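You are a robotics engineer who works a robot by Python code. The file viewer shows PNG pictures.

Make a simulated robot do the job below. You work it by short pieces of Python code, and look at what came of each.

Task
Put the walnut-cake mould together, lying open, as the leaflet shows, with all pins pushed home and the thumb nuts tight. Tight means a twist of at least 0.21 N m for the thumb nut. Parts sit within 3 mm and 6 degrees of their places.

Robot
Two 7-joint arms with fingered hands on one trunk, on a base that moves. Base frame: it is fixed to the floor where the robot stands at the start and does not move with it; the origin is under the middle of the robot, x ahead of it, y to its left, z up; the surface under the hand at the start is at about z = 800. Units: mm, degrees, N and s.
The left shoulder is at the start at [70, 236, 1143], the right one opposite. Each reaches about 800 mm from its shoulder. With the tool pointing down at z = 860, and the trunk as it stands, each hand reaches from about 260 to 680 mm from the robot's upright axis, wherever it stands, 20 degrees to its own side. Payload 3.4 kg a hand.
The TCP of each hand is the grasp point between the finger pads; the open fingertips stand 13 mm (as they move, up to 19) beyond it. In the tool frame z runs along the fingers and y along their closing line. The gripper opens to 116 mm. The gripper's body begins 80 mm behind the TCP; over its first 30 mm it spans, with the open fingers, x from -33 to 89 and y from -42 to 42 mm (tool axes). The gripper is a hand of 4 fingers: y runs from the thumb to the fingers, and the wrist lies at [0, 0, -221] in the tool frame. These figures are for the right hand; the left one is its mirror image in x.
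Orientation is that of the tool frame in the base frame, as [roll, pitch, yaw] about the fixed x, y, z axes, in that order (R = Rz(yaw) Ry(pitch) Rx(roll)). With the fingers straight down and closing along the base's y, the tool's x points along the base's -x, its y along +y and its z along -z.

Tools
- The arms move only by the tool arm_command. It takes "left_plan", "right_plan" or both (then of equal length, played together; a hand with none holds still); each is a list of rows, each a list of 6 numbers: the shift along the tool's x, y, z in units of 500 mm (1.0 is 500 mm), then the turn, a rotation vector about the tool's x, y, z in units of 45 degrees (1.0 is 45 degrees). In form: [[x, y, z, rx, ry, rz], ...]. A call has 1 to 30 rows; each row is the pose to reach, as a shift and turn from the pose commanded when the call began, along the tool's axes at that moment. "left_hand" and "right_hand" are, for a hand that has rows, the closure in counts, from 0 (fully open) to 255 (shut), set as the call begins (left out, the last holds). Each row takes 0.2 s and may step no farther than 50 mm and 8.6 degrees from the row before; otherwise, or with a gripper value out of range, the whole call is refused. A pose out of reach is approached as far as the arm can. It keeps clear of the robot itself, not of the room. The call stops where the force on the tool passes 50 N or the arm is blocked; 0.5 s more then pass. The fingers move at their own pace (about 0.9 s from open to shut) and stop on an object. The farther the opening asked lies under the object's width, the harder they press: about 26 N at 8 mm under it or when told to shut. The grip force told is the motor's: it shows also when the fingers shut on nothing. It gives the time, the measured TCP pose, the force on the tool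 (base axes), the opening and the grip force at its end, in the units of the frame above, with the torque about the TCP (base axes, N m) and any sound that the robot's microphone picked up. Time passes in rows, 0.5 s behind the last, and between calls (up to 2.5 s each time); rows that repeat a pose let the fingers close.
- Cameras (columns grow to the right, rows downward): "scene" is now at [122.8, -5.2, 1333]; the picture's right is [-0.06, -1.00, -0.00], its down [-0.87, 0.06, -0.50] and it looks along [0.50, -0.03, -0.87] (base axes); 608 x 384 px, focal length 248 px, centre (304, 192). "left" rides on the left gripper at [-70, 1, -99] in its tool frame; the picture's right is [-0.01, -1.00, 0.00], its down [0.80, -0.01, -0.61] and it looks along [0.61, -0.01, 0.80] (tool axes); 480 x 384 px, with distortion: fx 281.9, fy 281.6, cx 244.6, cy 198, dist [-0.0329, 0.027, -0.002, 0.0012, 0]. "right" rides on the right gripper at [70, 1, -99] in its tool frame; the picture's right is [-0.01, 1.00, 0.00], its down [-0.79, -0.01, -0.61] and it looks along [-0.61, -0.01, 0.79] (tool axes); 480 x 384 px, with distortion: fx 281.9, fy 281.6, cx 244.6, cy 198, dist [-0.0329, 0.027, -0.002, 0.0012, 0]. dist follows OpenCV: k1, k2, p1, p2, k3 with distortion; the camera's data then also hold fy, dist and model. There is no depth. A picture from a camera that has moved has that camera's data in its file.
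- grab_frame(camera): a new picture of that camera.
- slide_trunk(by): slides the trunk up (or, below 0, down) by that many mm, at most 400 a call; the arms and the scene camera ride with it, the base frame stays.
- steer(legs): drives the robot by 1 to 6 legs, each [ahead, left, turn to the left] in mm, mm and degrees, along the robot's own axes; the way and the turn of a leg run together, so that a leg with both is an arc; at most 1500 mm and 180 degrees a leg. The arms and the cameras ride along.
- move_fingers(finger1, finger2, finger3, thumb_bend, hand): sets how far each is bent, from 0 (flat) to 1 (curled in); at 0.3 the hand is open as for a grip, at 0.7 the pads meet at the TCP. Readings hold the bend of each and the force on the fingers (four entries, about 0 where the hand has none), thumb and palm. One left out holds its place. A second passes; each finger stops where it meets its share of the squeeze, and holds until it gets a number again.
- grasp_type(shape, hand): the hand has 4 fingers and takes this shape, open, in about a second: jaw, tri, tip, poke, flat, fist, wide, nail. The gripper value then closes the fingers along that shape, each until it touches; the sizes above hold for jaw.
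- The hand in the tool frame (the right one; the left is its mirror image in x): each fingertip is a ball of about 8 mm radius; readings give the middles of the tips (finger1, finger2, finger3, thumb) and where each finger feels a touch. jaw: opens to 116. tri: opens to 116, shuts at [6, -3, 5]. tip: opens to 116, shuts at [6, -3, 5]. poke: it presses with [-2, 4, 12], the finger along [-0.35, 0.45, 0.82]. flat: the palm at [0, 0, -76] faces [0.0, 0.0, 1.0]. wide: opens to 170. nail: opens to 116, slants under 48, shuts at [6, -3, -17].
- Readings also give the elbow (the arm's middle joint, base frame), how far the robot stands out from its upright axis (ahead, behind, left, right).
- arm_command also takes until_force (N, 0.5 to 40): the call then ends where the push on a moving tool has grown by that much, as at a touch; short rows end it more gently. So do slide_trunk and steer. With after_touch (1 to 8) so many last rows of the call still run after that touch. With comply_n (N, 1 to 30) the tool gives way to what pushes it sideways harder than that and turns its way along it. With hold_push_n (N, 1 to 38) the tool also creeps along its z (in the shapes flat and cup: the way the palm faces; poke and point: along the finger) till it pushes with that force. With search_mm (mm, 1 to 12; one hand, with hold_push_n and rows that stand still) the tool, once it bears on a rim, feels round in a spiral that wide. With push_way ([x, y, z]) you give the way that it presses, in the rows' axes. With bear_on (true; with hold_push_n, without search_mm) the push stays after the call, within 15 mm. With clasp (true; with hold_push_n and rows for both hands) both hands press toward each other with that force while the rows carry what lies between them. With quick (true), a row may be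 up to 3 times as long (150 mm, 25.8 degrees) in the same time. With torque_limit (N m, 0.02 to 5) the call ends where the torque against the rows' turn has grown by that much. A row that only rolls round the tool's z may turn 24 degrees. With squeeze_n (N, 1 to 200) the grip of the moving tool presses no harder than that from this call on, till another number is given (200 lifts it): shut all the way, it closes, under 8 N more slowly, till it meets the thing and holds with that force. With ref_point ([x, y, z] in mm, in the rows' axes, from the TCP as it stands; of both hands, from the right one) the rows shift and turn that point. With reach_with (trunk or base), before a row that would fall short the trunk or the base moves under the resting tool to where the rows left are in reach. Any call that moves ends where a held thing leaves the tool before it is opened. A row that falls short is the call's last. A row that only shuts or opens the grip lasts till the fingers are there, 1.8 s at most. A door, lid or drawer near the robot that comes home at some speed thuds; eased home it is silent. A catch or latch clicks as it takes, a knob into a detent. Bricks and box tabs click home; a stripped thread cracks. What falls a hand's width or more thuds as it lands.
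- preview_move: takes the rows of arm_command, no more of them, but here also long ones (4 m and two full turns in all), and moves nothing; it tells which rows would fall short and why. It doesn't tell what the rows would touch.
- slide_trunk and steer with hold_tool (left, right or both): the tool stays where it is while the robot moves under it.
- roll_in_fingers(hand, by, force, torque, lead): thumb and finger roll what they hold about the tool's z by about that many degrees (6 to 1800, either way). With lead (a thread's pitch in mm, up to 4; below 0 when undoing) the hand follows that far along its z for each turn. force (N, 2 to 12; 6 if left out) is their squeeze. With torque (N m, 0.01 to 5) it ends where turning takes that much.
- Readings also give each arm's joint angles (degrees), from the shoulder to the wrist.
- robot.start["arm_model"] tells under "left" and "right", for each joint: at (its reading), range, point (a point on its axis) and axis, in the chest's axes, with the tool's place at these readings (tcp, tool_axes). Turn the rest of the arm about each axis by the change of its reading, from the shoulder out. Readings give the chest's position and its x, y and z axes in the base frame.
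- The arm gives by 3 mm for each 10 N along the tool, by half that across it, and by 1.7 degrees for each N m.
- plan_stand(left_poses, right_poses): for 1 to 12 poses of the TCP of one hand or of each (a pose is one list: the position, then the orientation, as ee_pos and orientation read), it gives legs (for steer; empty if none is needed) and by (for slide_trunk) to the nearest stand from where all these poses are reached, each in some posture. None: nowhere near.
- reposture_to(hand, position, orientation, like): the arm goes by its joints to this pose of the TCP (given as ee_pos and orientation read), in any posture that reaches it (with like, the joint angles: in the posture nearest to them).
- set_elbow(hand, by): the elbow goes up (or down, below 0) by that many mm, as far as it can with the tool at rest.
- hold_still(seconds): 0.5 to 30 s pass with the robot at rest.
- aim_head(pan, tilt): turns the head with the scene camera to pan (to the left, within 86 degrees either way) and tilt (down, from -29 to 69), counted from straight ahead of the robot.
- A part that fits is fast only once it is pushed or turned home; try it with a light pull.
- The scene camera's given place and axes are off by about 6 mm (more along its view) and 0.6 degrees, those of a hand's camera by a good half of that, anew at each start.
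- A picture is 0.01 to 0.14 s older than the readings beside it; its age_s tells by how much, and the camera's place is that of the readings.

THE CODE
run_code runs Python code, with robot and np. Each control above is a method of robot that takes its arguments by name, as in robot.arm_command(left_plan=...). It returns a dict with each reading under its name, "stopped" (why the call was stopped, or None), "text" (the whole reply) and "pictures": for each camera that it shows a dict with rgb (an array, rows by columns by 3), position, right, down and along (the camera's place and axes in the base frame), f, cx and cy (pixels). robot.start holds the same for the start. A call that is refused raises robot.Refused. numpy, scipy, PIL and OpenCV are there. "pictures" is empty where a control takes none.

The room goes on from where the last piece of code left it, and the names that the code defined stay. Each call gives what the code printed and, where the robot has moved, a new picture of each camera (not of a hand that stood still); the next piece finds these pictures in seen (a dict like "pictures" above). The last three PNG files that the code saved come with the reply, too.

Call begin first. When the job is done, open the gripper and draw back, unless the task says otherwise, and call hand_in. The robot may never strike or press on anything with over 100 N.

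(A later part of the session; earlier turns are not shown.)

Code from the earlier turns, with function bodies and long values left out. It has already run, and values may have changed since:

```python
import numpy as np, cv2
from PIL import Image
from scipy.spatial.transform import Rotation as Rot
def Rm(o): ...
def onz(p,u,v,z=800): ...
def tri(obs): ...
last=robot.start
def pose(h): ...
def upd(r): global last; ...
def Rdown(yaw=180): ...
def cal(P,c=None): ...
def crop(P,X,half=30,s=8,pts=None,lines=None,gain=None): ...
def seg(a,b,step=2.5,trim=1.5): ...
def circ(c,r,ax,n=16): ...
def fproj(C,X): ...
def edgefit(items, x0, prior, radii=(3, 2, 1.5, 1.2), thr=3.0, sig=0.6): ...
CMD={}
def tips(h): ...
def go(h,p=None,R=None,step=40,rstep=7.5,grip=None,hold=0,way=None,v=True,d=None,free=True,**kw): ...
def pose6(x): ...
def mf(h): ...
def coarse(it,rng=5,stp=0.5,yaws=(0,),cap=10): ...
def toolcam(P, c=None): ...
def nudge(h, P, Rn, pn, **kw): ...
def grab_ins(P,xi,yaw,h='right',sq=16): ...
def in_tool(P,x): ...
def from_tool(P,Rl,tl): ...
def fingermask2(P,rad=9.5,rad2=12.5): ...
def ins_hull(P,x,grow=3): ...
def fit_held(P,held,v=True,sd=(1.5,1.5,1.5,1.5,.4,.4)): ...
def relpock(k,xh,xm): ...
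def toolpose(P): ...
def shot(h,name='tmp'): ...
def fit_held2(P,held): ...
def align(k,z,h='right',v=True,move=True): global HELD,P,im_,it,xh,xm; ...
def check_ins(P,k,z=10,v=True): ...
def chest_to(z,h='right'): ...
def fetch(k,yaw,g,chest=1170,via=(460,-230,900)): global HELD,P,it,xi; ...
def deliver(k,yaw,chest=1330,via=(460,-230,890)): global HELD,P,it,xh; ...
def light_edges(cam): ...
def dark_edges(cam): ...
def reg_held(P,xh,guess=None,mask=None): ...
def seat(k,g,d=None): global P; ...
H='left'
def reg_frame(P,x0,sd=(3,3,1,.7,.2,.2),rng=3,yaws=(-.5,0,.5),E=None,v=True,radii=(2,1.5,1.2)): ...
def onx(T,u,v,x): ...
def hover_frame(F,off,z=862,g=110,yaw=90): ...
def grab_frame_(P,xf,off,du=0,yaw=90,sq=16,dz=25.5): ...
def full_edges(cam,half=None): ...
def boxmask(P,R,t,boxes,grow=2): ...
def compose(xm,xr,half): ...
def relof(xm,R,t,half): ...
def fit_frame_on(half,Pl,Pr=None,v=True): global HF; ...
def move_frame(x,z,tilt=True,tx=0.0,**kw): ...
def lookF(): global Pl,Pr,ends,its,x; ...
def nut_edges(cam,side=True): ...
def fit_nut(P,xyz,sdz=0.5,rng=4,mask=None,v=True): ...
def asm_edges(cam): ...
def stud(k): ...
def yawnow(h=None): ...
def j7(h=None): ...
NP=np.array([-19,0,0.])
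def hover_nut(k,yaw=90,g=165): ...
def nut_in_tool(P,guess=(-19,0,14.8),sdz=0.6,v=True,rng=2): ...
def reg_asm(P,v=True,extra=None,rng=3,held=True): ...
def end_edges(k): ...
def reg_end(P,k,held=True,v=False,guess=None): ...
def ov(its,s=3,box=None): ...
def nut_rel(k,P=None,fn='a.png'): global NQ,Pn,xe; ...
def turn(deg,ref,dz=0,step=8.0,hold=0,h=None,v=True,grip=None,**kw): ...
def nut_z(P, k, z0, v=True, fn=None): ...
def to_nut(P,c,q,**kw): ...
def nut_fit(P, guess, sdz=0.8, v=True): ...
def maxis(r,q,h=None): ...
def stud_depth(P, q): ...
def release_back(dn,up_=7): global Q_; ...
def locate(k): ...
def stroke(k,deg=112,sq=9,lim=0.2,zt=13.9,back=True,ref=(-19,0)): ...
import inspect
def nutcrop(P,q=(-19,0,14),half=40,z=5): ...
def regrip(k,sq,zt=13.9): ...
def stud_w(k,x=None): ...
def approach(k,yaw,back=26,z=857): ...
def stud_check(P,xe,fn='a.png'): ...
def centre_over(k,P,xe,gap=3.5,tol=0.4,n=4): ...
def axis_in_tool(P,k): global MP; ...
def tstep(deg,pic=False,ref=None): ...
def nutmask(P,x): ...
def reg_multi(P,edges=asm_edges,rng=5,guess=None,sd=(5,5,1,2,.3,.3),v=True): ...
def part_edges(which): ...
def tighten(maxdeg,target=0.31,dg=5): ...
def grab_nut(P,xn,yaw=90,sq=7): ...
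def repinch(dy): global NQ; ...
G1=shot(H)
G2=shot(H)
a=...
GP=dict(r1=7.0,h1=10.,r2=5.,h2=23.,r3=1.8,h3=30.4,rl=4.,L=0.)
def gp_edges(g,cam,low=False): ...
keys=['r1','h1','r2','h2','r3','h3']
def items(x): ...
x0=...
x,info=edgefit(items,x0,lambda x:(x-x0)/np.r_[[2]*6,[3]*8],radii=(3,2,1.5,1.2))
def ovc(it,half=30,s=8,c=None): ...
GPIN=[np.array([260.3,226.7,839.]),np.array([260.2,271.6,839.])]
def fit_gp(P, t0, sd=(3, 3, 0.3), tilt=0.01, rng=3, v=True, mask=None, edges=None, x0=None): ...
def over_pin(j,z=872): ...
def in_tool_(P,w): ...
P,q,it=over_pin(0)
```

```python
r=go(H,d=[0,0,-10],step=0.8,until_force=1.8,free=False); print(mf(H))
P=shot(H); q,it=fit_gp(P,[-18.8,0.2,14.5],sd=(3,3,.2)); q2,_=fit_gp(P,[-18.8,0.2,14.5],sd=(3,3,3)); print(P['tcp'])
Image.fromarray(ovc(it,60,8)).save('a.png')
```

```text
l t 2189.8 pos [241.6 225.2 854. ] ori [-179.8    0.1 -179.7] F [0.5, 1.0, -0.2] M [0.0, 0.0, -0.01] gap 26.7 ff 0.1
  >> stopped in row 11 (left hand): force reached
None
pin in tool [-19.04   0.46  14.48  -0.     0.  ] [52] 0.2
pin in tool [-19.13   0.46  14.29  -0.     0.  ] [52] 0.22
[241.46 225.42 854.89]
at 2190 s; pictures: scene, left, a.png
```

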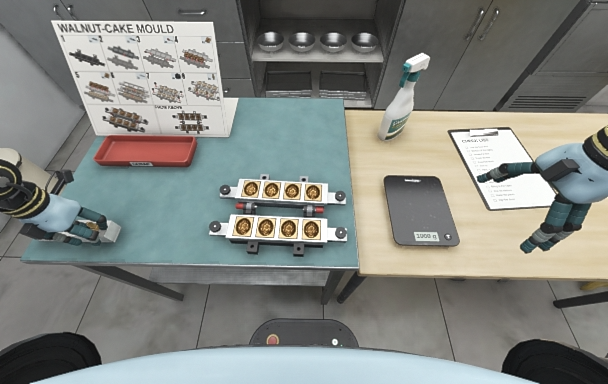

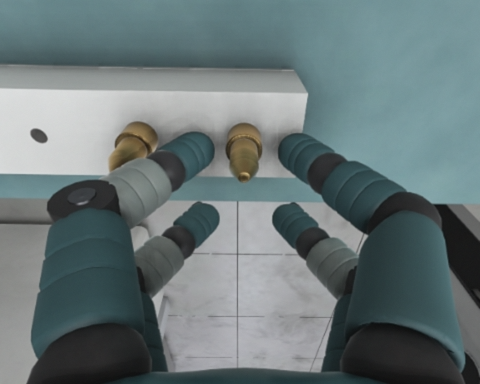

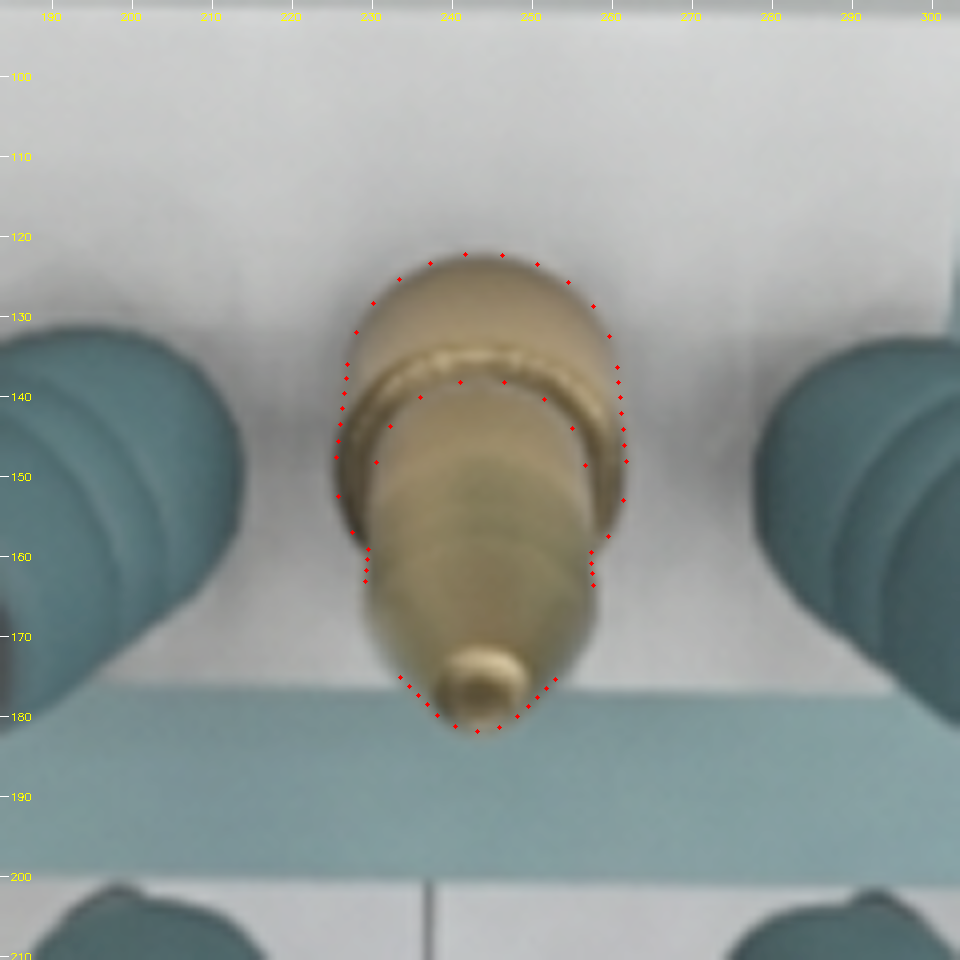

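```python
def centre_pin(zq=20.0,xq=-18.9,yq=-0.3,n=3):
    for i in range(n):
        P=shot(H); q,it=fit_gp(P,[xq,yq,zq],sd=(3,3,1.0)); e=q[:3]-[xq,yq,zq]
        if abs(e[0])<0.45 and abs(e[1])<0.8 and abs(e[2])<1: break
        go(H,d=CMD[H][1]@(e*[.8,.8,.7]),step=1,hold=3,free=False,v=False)
    return P,q,it
go(H,d=[0,0.6,5.5],step=1.5,hold=3,free=False,v=False)
P,q,it=centre_pin()
r=go(H,d=[0,0,0],grip=255,squeeze_n=5,hold=10,free=False); print(r[H+'_finger forces'],tips(H).tolist(),mf(H))
P=shot(H); q,it=fit_gp(P,q[:3],sd=(3,3,1),tilt=3,rng=1.5)
Image.fromarray(ovc(it,60,8)).save('a.png')
```

```text
pin in tool [-19.02  -1.09  19.61  -0.     0.  ] [52] 0.19
l t 2194.3 pos [241.9 226.7 859.5] ori [-179.7    0.1 -179.7] F [-0.4, -0.3, 0.0] M [0.02, 0.03, -0.01] gap 6.0 ff 5.2
  >> left_touch: [[-19.1, 6.1, 5.7], -, -, [-18.8, -7.4, 4.8]]
[3.7, 0.0, 0.0, 0.0, 3.8, 0.1] [[-18.9, 10.3, 4.6], [19.1, 6.7, 4.1], [18.6, -5.0, 3.9], [-18.7, -11.8, 4.4]] [-0.03  0.1   0.25]
pin in tool [-19.15  -0.85  19.54  -0.24   0.  ] [30] 0.08
at 2194 s; pictures: scene, left, a.png
```

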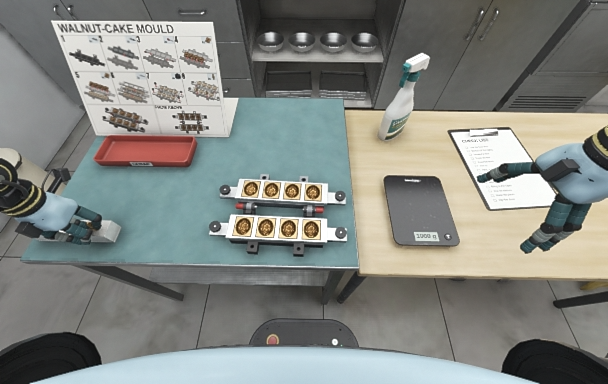

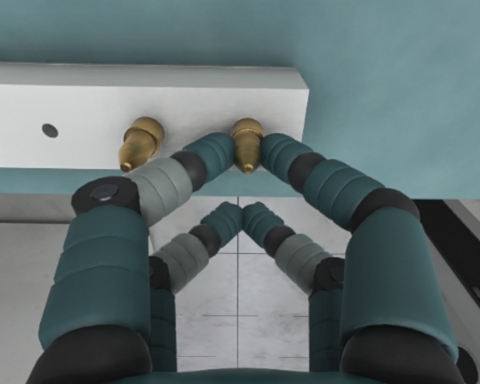

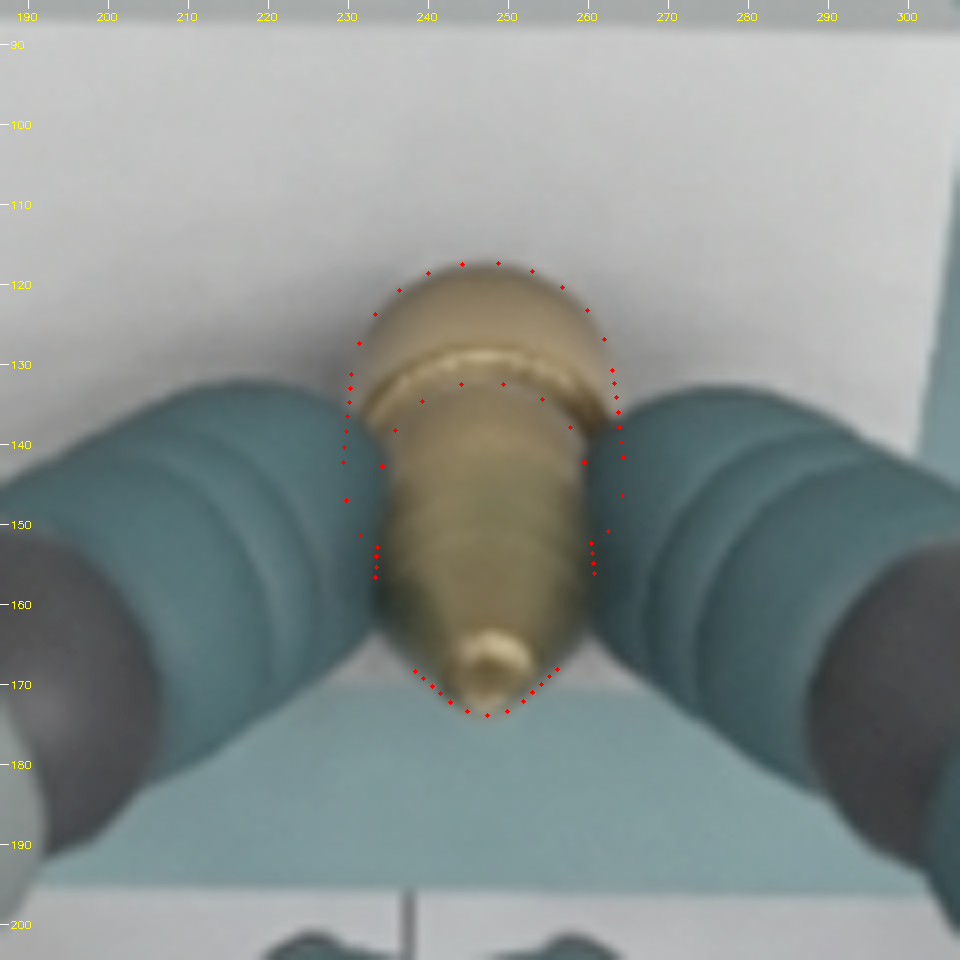

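```python
PQ=q.copy(); ims=[]
for dz in (10,10,14):
    r=go(H,d=[0,0,dz],step=1.2,hold=2,until_force=3,free=False); print(mf(H),r[H+'_finger forces'])
    P=shot(H); q,it=fit_gp(P,PQ,sd=(3,3,1),tilt=3,rng=1.5); ims.append(ovc(it,45,7,c=np.array([246,135])))
    if r.get('stopped'): break
Image.fromarray(np.hstack(ims)).save('a.png')
```

```text
l t 2196.7 pos [242.  226.6 869.6] ori [-179.8    0.1 -179.7] F [0.5, 0.3, -0.9] M [0.01, 0.01, 0.01] gap 6.1 ff 5.0
  >> left_touch: [[-19.5, 6.4, 6.0], -, -, [-20.8, -6.4, 4.6]]
[-0.34  0.36 -0.63] [4.1, 0.0, 0.0, 0.0, 3.6, 0.0]
pin in tool [-19.96  -0.15  19.87   0.4    0.04] [29] 0.19
l t 2199.1 pos [242.6 225.9 880.1] ori [-179.7    0.1 -179.7] F [0.2, 0.6, 0.0] M [0.01, 0.04, 0.01] gap 6.1 ff 5.1
  >> left_touch: [[-19.9, 5.7, 5.2], -, -, [-19.9, -5.1, 5.2]]
[-0.57  0.22 -0.02] [3.8, 0.0, 0.0, 0.1, 3.9, 0.0]
pin in tool [-19.04  -0.98  19.66   0.33   0.37] [31] 0.15
l t 2202.1 pos [241.4 227.1 893.5] ori [-179.7    0.1 -179.7] F [-0.2, 0.2, 0.5] M [-0.01, -0.01, -0.02] gap 6.1 ff 5.0
  >> left_touch: [[-20.3, 5.9, 4.9], -, -, [-19.9, -6.2, 5.3]]
[-0.22  0.54 -0.64] [3.7, 0.0, 0.0, 0.0, 3.9, 0.0]
pin in tool [-19.15  -0.99  19.79   0.32   0.04] [35] 0.12
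at 2202 s; pictures: scene, left, a.png
```

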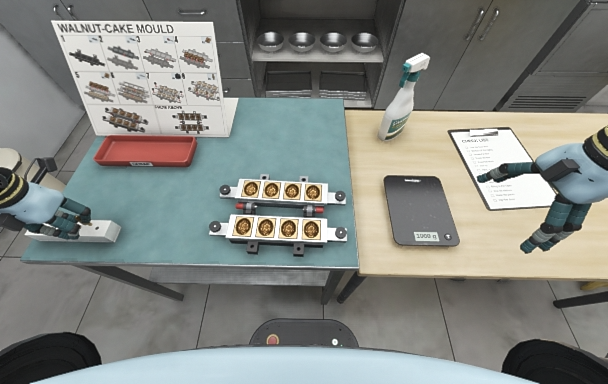

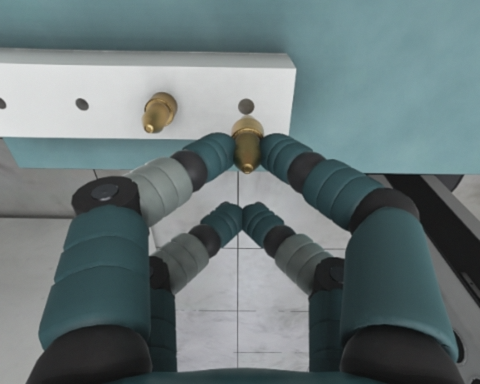

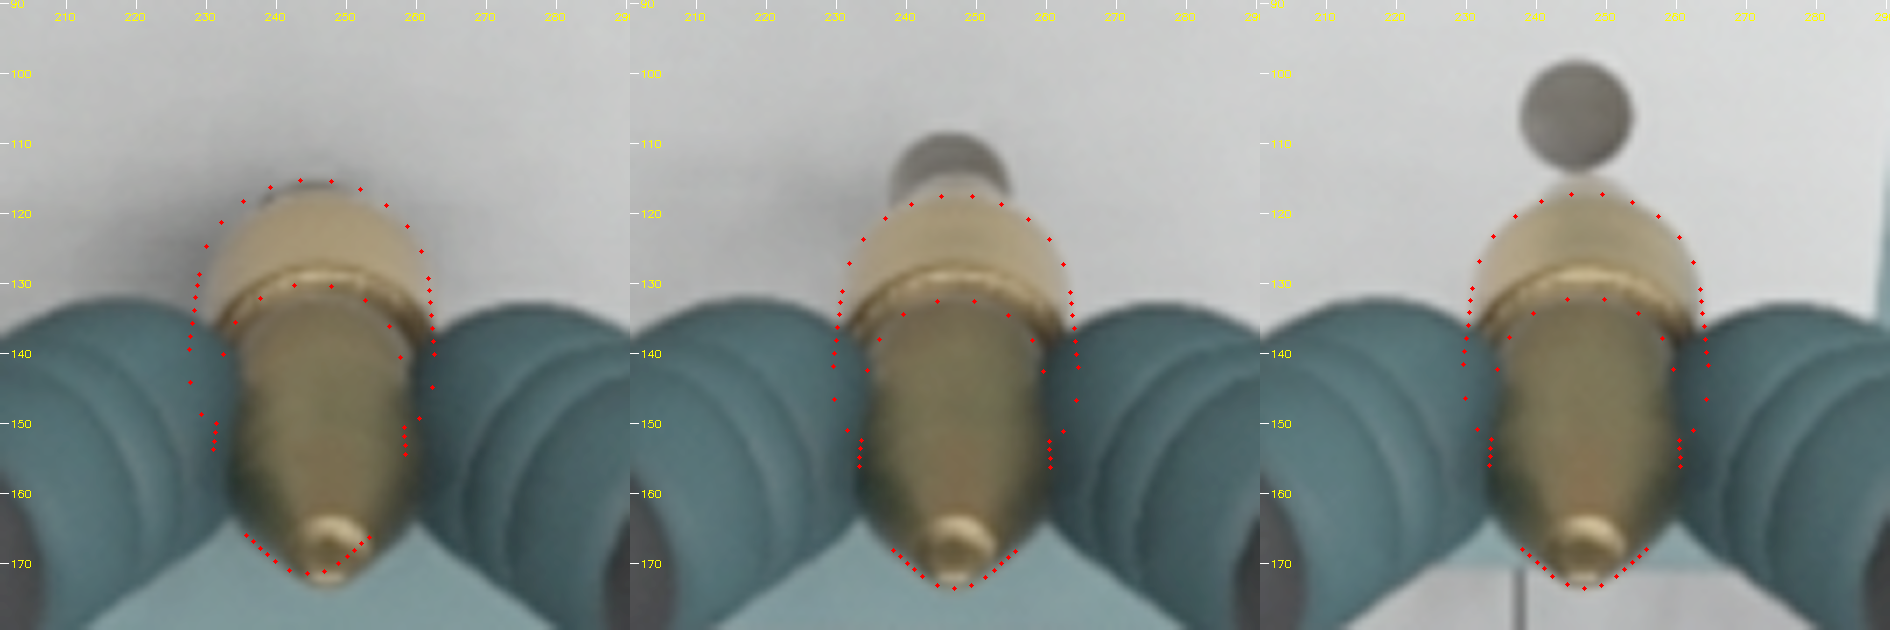

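```python
PQ=np.array([-19.15,-0.95,19.75,0.2,0.0]); LL=15.5
def pin_mask(P):
    m=fingermask2(P,7,10); cv2.ellipse(m,(247,134),(19,22),0,0,360,1,-1); cv2.ellipse(m,(247,155),(18,22),0,0,360,1,-1); return m
def fit_hole(P,w,r0=4.2,sdz=0.3,sdr=0.3,rng=3,v=True,mask=None):
    Q=dict(P); Q['mask']=pin_mask(P) if mask is None else mask; C=cal(P); x0=np.r_[w,r0]
    it=lambda x:[(Q,C,circ([0,0,0],x[3],'z',28),np.eye(3),np.array(x[:3]),[],[])]
    if rng: s,d,_=coarse(it(x0)[0],rng,cap=25); x0[:3]+=d
    x,info=edgefit(it,x0,lambda x:(x-x0)/[3,3,sdz,sdr],radii=(2,1.5,1.2),thr=1.5)
    if v: print('hole',x,'in tool',in_tool_(P,x[:3]),info['n'],round(info['mad'],2))
    return x,it(x)[0]
x,it=fit_hole(P,[GPIN[0][0],GPIN[0][1],P['tcp'][2]-53.7])
MP=np.array([273.3,-194.8,-1.25,800.3,0,0])
def lug_w(s,x=None):
    R,t=pose6(MP if x is None else x); return t+R@[-45,54*s,20]
go(H,d=[0,0,8],step=3,v=False)
R=Rdown(180); c=lug_w(1)-R@PQ[:3]
go(H,way=[([275,120,900],R),([c[0]+12,c[1]+40,892],R)],step=14,v=False); print(last[H+'_finger forces'])
go(H,[c[0]-4,c[1],885],R,step=6,hold=2,v=False); print(j7(H))
P=shot(H); q,it0=fit_gp(P,PQ,sd=(3,3,1),tilt=3,rng=0)
Q=dict(P); Q['mask']=pin_mask(P)|nutmask(P,MP)
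xm,itm=reg_multi(P,edges=part_edges(0),rng=4,sd=(5,5,1,3,.5,.5))
x,it=fit_hole(P,lug_w(1,xm)); print(lug_w(1,xm))
Image.fromarray(ov([itm,it,it0],3,(0,0,480,260))).save('a.png')
```

```text
hole [259.98 226.44 838.5    4.33] in tool [-19.09  -0.32  53.77] [22] 0.02
[3.5, 0.0, 0.1, 0.0, 3.5, 0.1]
-3.9
pin in tool [-19.25  -1.02  20.28  -0.24   1.04] [37] 0.13
Traceback (most recent call last):
  File "code233", line 3, in f
    Ea,b,c=asm_edges(cam)
           ~~~~~~~~~^^^^^
  File "code186", line 4, in asm_edges
    E,b,c=full_edges(cam); E=E[E[:,2]>7] if False else E; Es=[E]; b=list(b); EF=frame_edges(GF)[0]
          ~~~~~~~~~~^^^^^
  File "code167", line 7, in full_edges
    Es=[E]; b=list(b); Ei=ins_edges(GI,None)[0][-36:]
                          ~~~~~~~~~^^^^^^^^^
  File "code130", line 4, in ins_edges
    a1,b1,h1,a2,b2,h2,a3,b3,h3=[g[k] for k in keys]
                                ~^^^
KeyError: 'r1'
at 2211 s; pictures: scene, left
```

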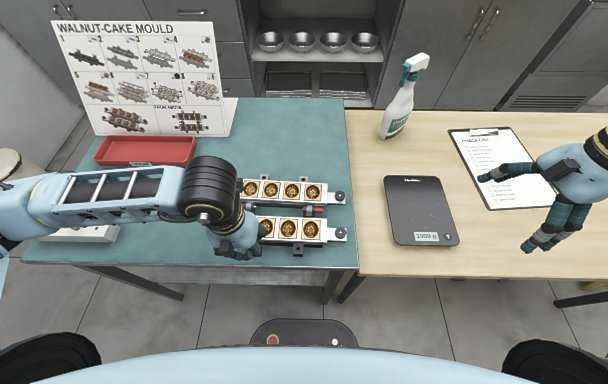

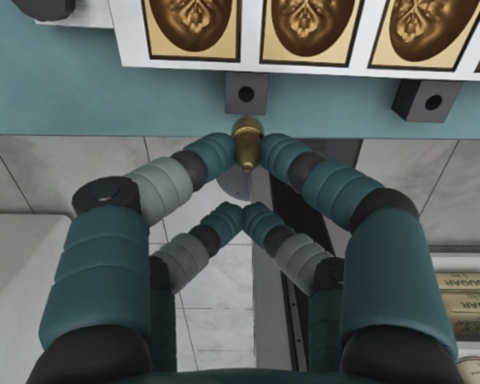

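```python
keys=['a1','b1','h1','a2','b2','h2','a3','b3','h3']
xm,itm=reg_multi(P,edges=part_edges(2),rng=4,sd=(5,5,1,3,.5,.5))
x,it=fit_hole(P,lug_w(1,xm)); print(lug_w(1,xm))
x2,it2=fit_hole(P,lug_w(-1,xm)); print(lug_w(-1,xm),np.linalg.norm(x2[:2]-x[:2]))
Image.fromarray(ov([itm,it,it2,it0],4,(0,0,480,200))).save('a.png')
```

```text
19.89 [ 273.97 -195.44   -1.62  800.66   -0.09   -0.05] [64] 0.24
19.75 [ 273.97 -195.44   -1.62  800.67   -0.09   -0.06] [64] 0.24
19.7 [ 273.97 -195.44   -1.62  800.65   -0.09   -0.04] [64] 0.24
hole [ 230.21 -140.03  820.55    4.42] in tool [-22.73  -0.24  63.33] [28] 0.03
[ 230.5  -140.15  820.54]
hole [ 226.93 -247.71  820.72    4.39] in tool [ -19.6  -107.92   63.22] [28] 0.03
[ 227.44 -248.11  820.71] 107.73038655457204
at 2211 s; pictures: a.png
```

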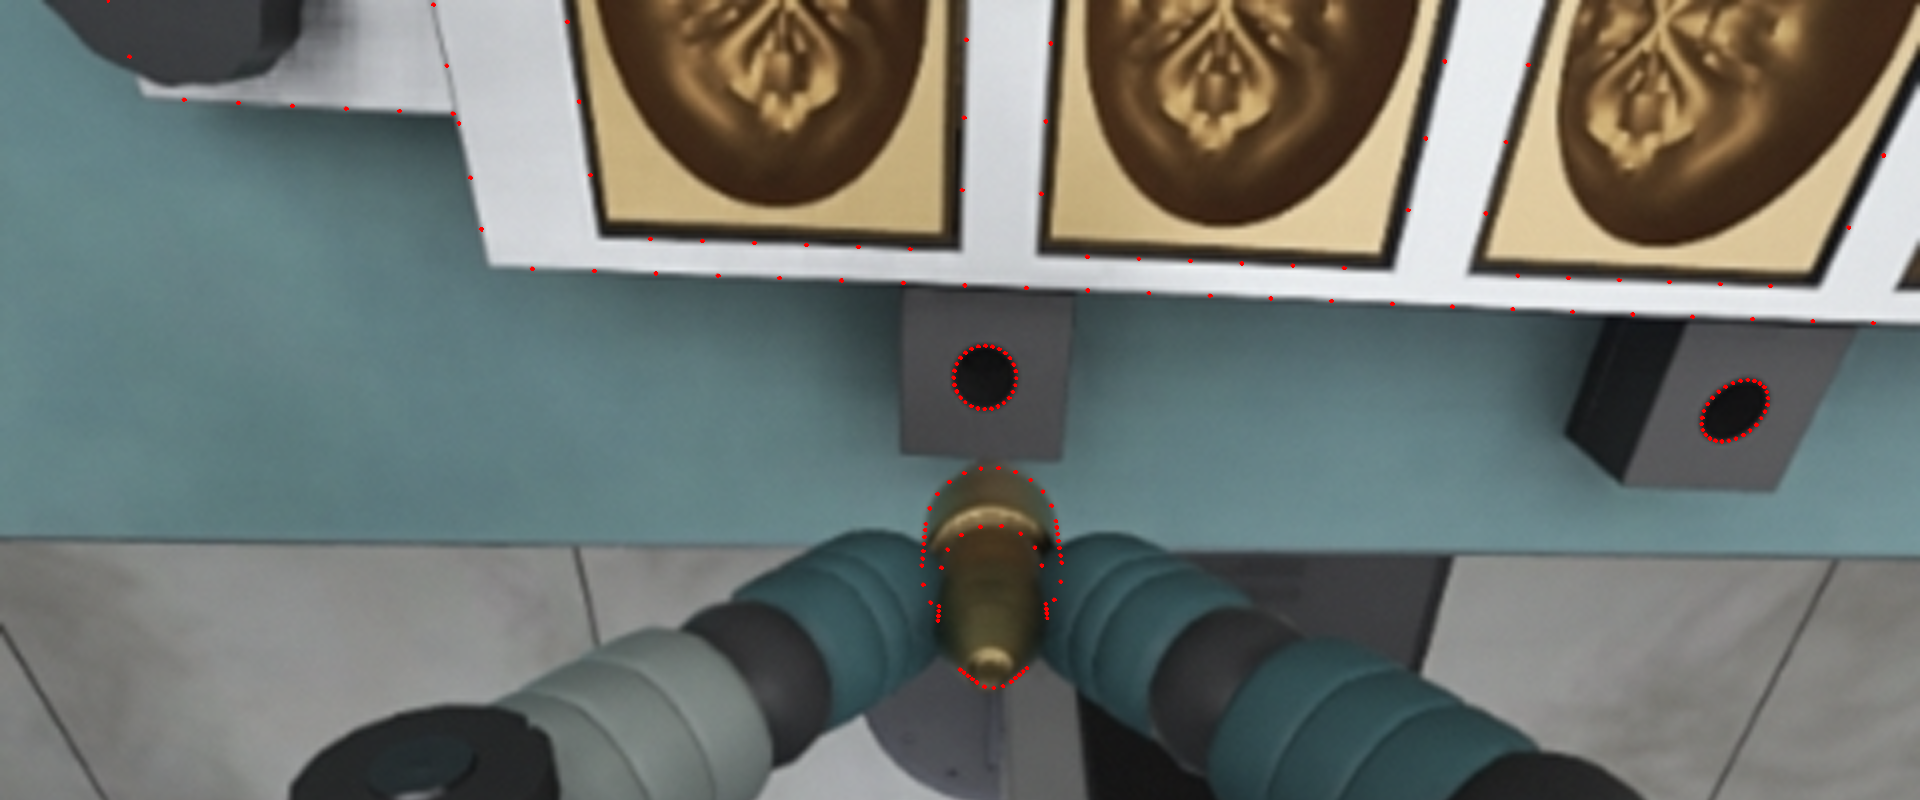

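```python
def hole_rel(w,zt=None,r0=4.4):
    global Ph
    Ph=P=shot(H); g=np.array(w,float)
    if zt is not None: g=P['tcp']+Rm(P['ori'])@np.array(zt,float)
    x,it=fit_hole(P,g,r0=r0,sdz=0.3,sdr=0.05,rng=2,v=False); h=in_tool_(P,x[:3]); return h,it,x
def servo_hole(w,tip,tol=0.35,n=5,zs=(47,41.5)):
    for zt in zs:
        h,it,x=hole_rel(w); print('hole in tool',h); R=CMD[H][1]
        e=h-[tip[0],tip[1],zt]; go(H,d=R@e,step=3,hold=3,until_force=2.5,v=False); w=x[:3]
    for i in range(n):
        h,it,x=hole_rel(w,[tip[0],tip[1],zt]); e=(h-[tip[0],tip[1],0])*[1,1,0]; print('  off',e[:2],'z %.1f'%h[2])
        if np.linalg.norm(e)<tol: break
        go(H,d=CMD[H][1]@e*0.7,step=1,hold=3,free=False,v=False)
    return h,it
TIP=np.array([-19.1,-0.8]); LUG1=x[:3].copy(); LUG2=x2[:3].copy()
h,it=servo_hole(LUG1,TIP)
q,it0=fit_gp(Ph,PQ,sd=(3,3,1),tilt=3,rng=0); print(Ph['ori'],Ph['tcp'])
Image.fromarray(np.hstack([ovc(it,45,9,c=np.array([246,135])),ovc(it0,45,9,c=np.array([246,135]))])).save('a.png')
```

```text
hole in tool [-22.74  -0.25  63.32]
hole in tool [-19.1    0.23  48.57]
  off [-0.06 -0.8 ] z 41.5
  off [0.12 0.33] z 41.5
  off [0.1  0.37] z 41.5
  off [0.1  0.38] z 41.5
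  off [-0.1  -0.34] z 41.5
pin in tool [-20.18  -0.99  19.47  -1.08   0.09] [41] 0.18
[-179.9     0.17  179.87] [ 210.42 -138.56  861.34]
at 2219 s; pictures: scene, left, a.png
```

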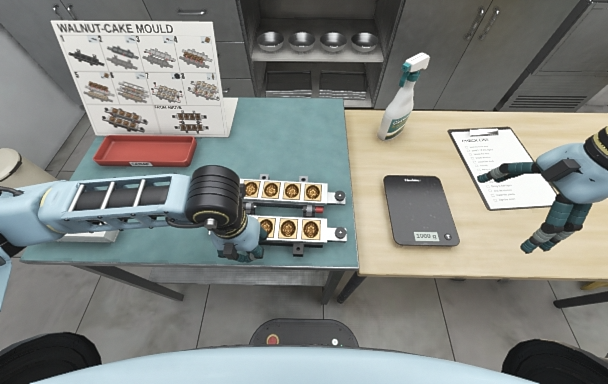

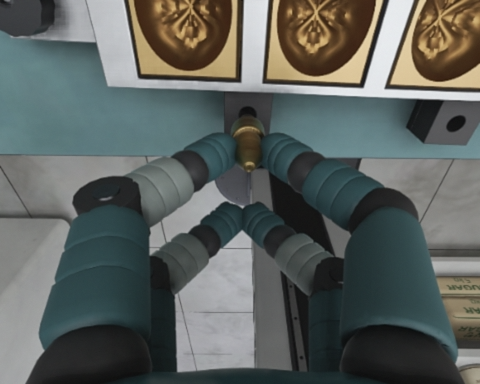

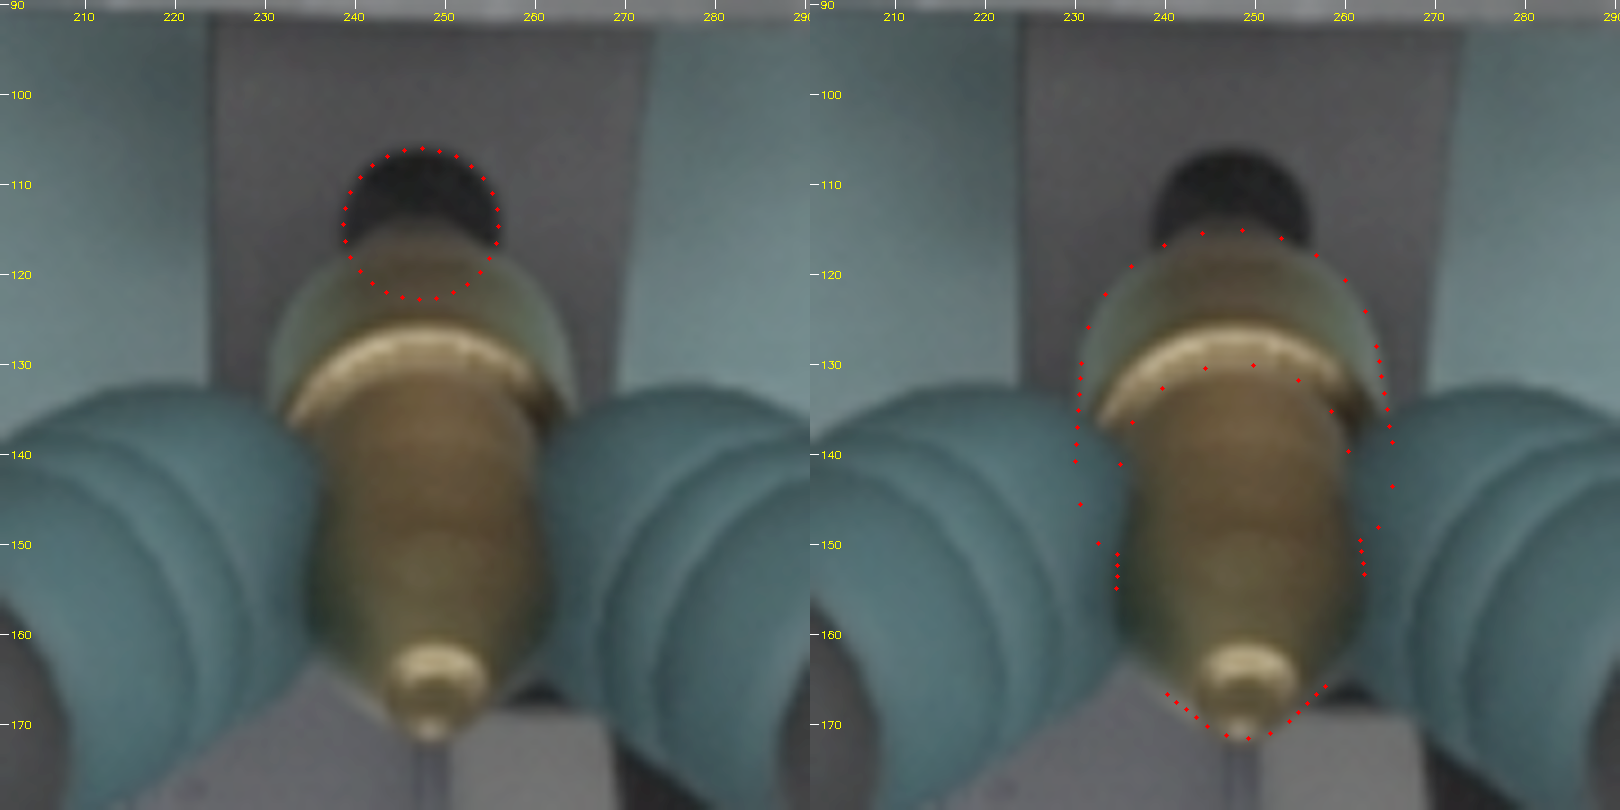

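```python
z0=CMD[H][0][2]
r=go(H,d=[0.3,0,-22],step=1.0,until_force=2.5,free=False); print('down',z0-CMD[H][0][2],r[H+'_finger forces'])
P=shot(H); q,it0=fit_gp(P,q,sd=(3,3,1),tilt=3,rng=1)
Image.fromarray(np.hstack([ovc(it0,55,9,c=np.array([246,135]))])).save('a.png'); print(P['tcp'])
```

```text
l t 2222.3 pos [ 210.1 -136.8  851.9] ori [-179.9    0.1  179.9] F [-0.8, -0.2, 0.1] M [0.01, -0.01, 0.02] gap 5.2 ff 4.6
  >> left_touch: [[-20.2, 5.4, 4.2], -, -, [-20.1, -7.2, 5.4]]
  >> stopped in row 12 (left hand): force reached
down 9.605199299229753 [3.2, 0.0, 0.0, 0.1, 3.9, 0.0]
pin in tool [-21.3   -1.25  19.71  -2.35  -0.7 ] [37] 0.21
[ 210.09 -136.46  852.36]
at 2222 s; pictures: scene, left, a.png
```

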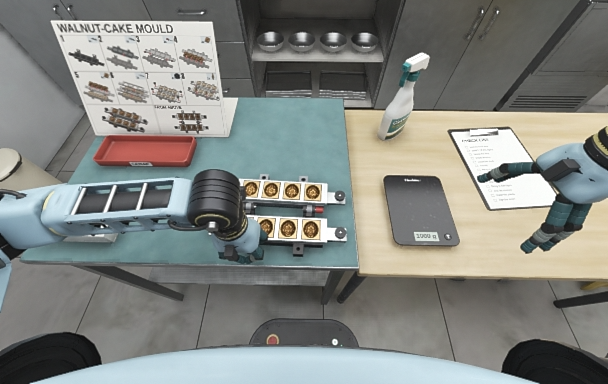

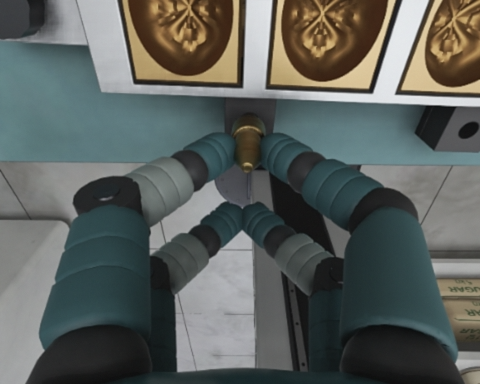

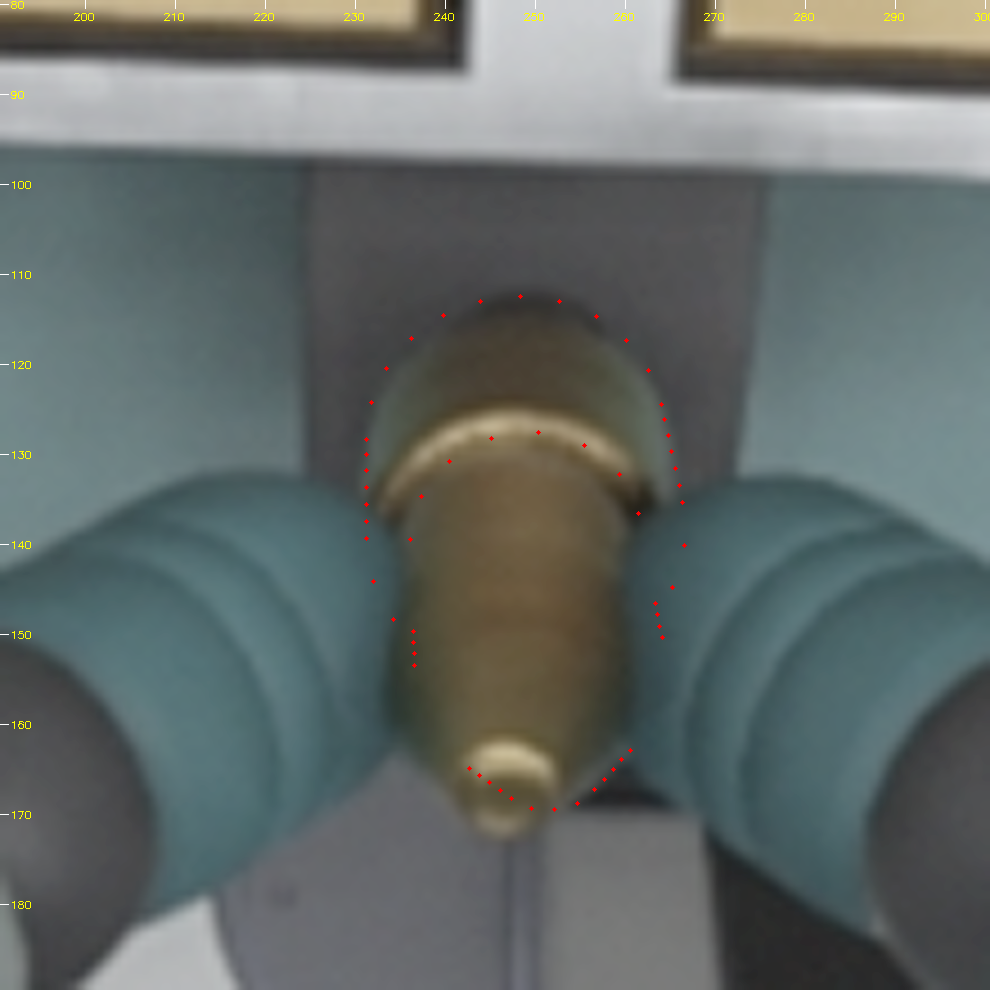

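```python
xm,itm=reg_multi(P,edges=part_edges(2),rng=3,sd=(5,5,1,3,.5,.5),guess=xm,v=False); w=lug_w(1,xm)+[-0.3,0.1,0]; h=in_tool_(P,w); print('hole in tool',h)
x2,it2=fit_hole(P,lug_w(-1,xm),r0=4.4); print(in_tool_(P,x2[:3]+LUG1-LUG2))
T=toolcam(P); print(fproj(T,np.array([h+[-4.4,0,0],[-19.7,-1,4.3],[-19.2,-1,19.7-30.5],[-19.2-7.2,-1,19.7]])))
r=upd(robot.hold_still(seconds=0.5)); print(mf(H),r[H+'_touch'])
```

```text
hole in tool [-19.82  -1.93  31.71]
hole [ 226.6  -246.24  820.85    4.41] in tool [ -16.71 -109.69   31.67] [21] 0.03
[-19.71  -2.    31.74]
[[249.23 112.11]
 [247.27 148.08]
 [247.38 168.97]
 [247.43 117.43]]
[ 0.02 -0.57 -0.17] [[-20.2, 5.2, 3.9], None, None, [-20.0, -5.5, 5.2]]
at 2223 s; pictures: scene
```

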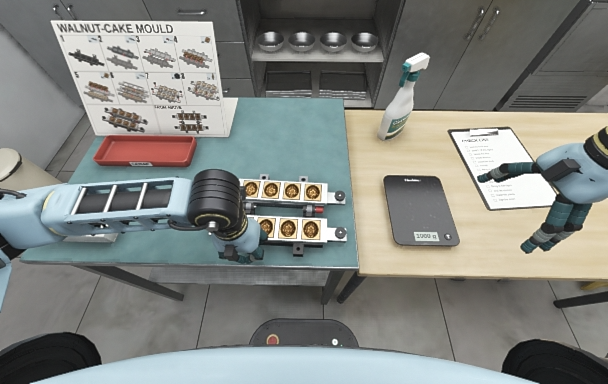

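```python
z0=CMD[H][0][2]
r=go(H,way=[(CMD[H][0]+[0,-1.0,-1],None),(CMD[H][0]+[0,-1.0,-13.5],None)],step=0.8,until_force=3.5,free=False); print('down',z0-CMD[H][0][2],r[H+'_finger forces'])
P=shot(H); r=upd(robot.hold_still(seconds=0.5)); print(mf(H),r[H+'_touch'])
xm,itm=reg_multi(P,edges=part_edges(2),rng=3,sd=(5,5,1,3,.5,.5),guess=xm,v=False); h=in_tool_(P,lug_w(1,xm)+[-0.3,0.1,0]); print('hole in tool',h)
q,it0=fit_gp(P,[-19.8,-1,19.5,0,0],sd=(3,3,1),tilt=3,rng=1)
Image.fromarray(np.hstack([ovc(it0,55,9,c=np.array([246,135]))])).save('a.png'); print(P['tcp'])
```

```text
l t 2224.3 pos [ 211.  -138.2  851.6] ori [-179.9    0.   179.9] F [-0.3, 0.5, -1.1] M [0.01, 0.0, -0.01] gap 5.3 ff 5.1
  >> left_touch: [[-19.7, 5.7, 5.4], -, -, [-20.3, -6.3, 4.8]]
  >> stopped in row 5 (left hand): force reached
down 0.30344779637755437 [3.8, 0.0, 0.0, 0.0, 3.5, 0.1]
[0.18 0.34 0.27] [[-19.8, 5.1, 6.1], None, None, [-19.7, -6.3, 5.0]]
hole in tool [-18.83  -0.81  30.83]
pin in tool [-20.41  -0.81  19.52  -1.23   0.03] [31] 0.2
[ 210.15 -138.66  850.98]
at 2225 s; pictures: scene, a.png
```

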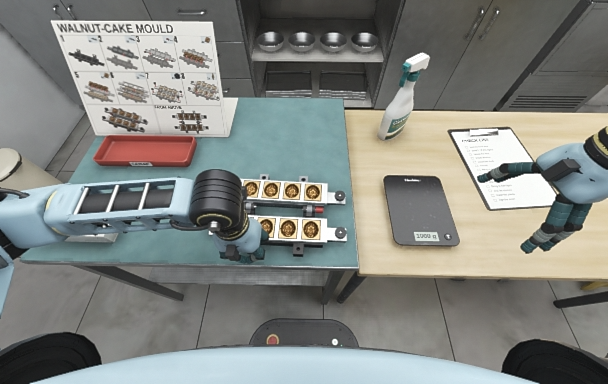

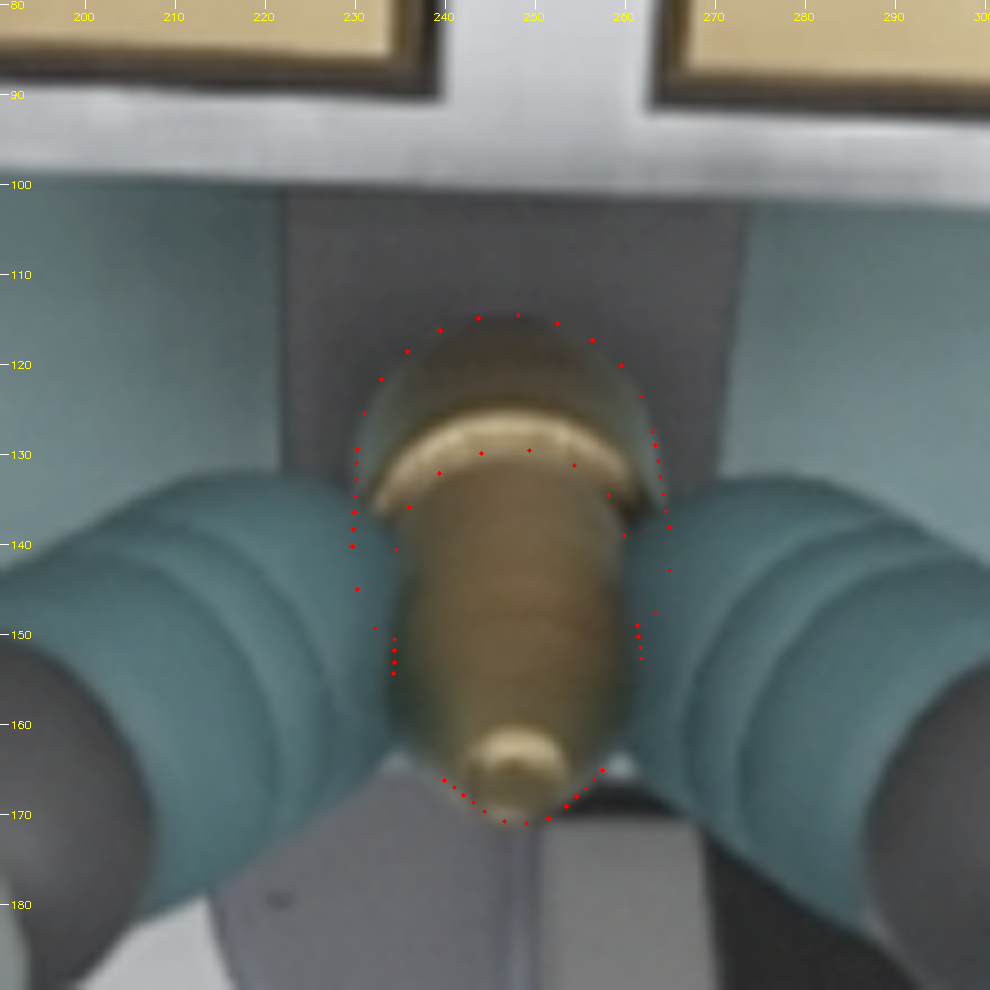

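```python
def lug_in_tool(P,s):
    global xm
    xm,itm=reg_multi(P,edges=part_edges(2),rng=3,sd=(5,5,1,3,.5,.5),guess=xm,v=False); return in_tool_(P,lug_w(s,xm)+[-0.3,0.1,0])
go(H,d=[-1.2,0,0],step=0.6,hold=3,free=False,v=False); P=shot(H); print(lug_in_tool(P,1),mf(H)); ims=[crop(P,[246,135],45,7,gain=0.7)]
for i in range(3):
    r=go(H,d=[0,0,-0.9],step=0.45,hold=3,free=False,v=False); P=shot(H); print(lug_in_tool(P,1),mf(H),r[H+'_touch'],r[H+'_finger forces'])
    if mf(H)[2]>4: break
ims.append(crop(P,[246,135],45,7,gain=0.7)); Image.fromarray(np.hstack(ims)).save('a.png')
```

```text
[-20.19  -0.65  31.16] [ 0.16  0.36 -0.97]
[-20.24  -0.19  31.07] [0.   0.81 0.12] [[-20.1, 5.2, 6.0], None, None, [-20.2, -6.2, 3.5]] [4.1, 0.0, 0.0, 0.0, 3.3, 0.0]
[-20.27  -0.08  30.53] [-0.44  0.76  3.17] [[-20.0, 5.7, 5.9], None, None, [-20.6, -5.5, 4.6]] [5.2, 0.0, 0.0, 0.0, 3.9, 0.0]
[-20.5    0.36  28.88] [-0.1   0.69  2.22] [[-19.8, 6.4, 5.8], None, None, [-20.2, -6.1, 4.5]] [5.0, 0.1, 0.1, 0.0, 3.6, 0.0]
at 2229 s; pictures: scene, a.png
```

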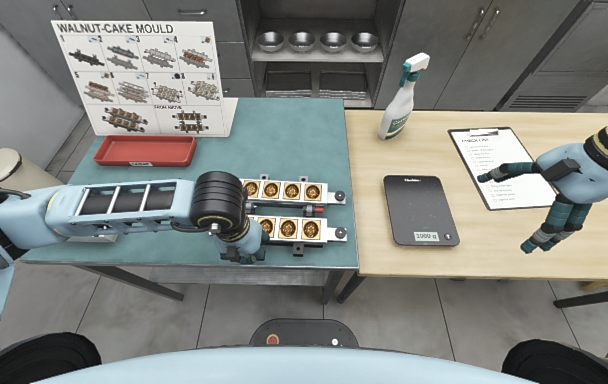

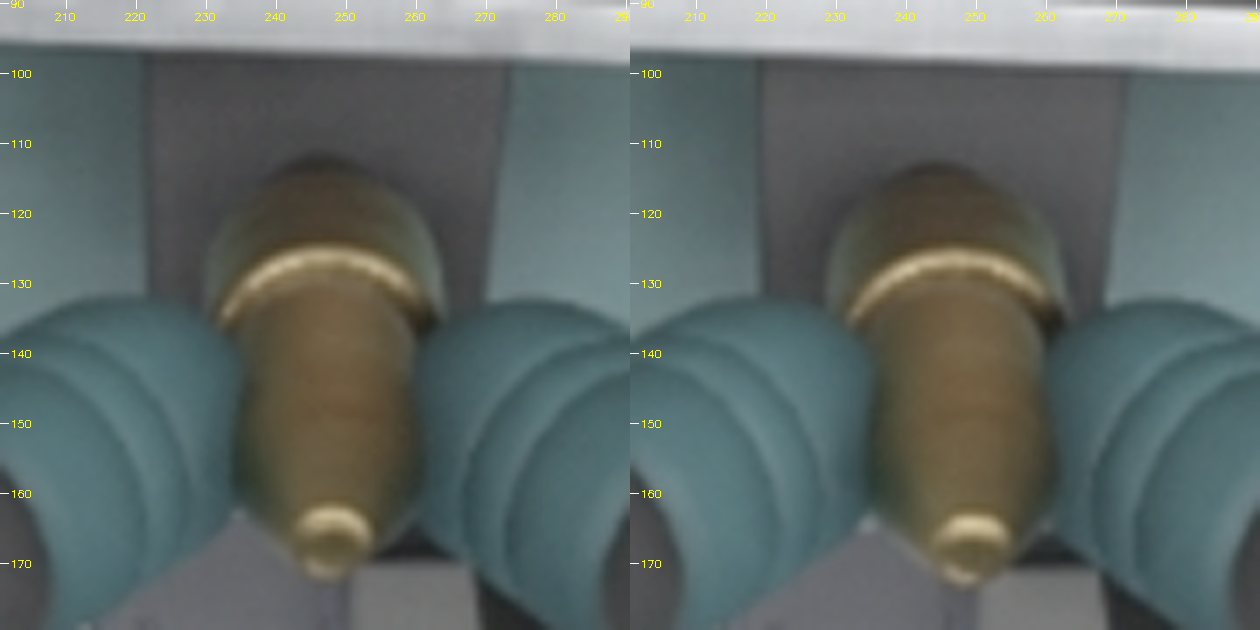

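```python
def feed(s,aim,n,dz=1.2,fmax=6,zend=18.5):
    P=shot(H); h=lug_in_tool(P,s)
    for i in range(n):
        e=np.clip((h[:2]-aim)*0.5,-.6,.6)
        r=go(H,d=CMD[H][1]@np.r_[e,dz],step=0.5,hold=3,free=False,v=False); P=shot(H); h=lug_in_tool(P,s); F=mf(H)
        print(h,F,r[H+'_touch'][0],r[H+'_touch'][3],r[H+'_finger forces'][0],r[H+'_finger forces'][4],[(k_,v) for k_,v in r.items() if 'sound' in k_ or 'hear' in k_ or 'micro' in k_] or '')
        if i%3==2: ims.append(crop(P,[246,135],45,6,gain=0.7))
        if F[2]>fmax or h[2]<zend or r[H+'_touch'][0] is None: break
    ims.append(crop(P,[246,135],45,6,gain=0.7)); return P,h
ims=[]; P,h=feed(1,np.array([-20.,-0.9]),9); Image.fromarray(np.hstack(ims[-3:])).save('a.png')
```

```text
[-20.7   -0.55  28.19] [-0.06 -0.2   2.65] [-20.8, 4.8, 6.6] [-20.5, -6.3, 4.6] 4.7 4.2 
[-20.79  -0.75  28.05] [ 0.01 -0.19  3.49] [-19.3, 5.3, 6.2] [-19.7, -6.0, 5.9] 4.7 4.3 
[-19.85  -0.92  27.2 ] [-0.27  0.09  4.72] [-20.2, 5.4, 5.1] [-20.6, -6.9, 5.7] 5.1 4.7 
[-19.89  -0.96  26.55] [-0.15  0.33  5.79] [-20.3, 5.6, 5.7] [-19.7, -7.2, 6.7] 5.7 5.3 
[-19.88  -0.91  25.57] [-0.12 -0.27  8.08] [-20.0, 6.0, 5.4] [-19.7, -7.1, 6.1] 6.8 6.2
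at 2236 s; pictures: scene, left, a.png
```

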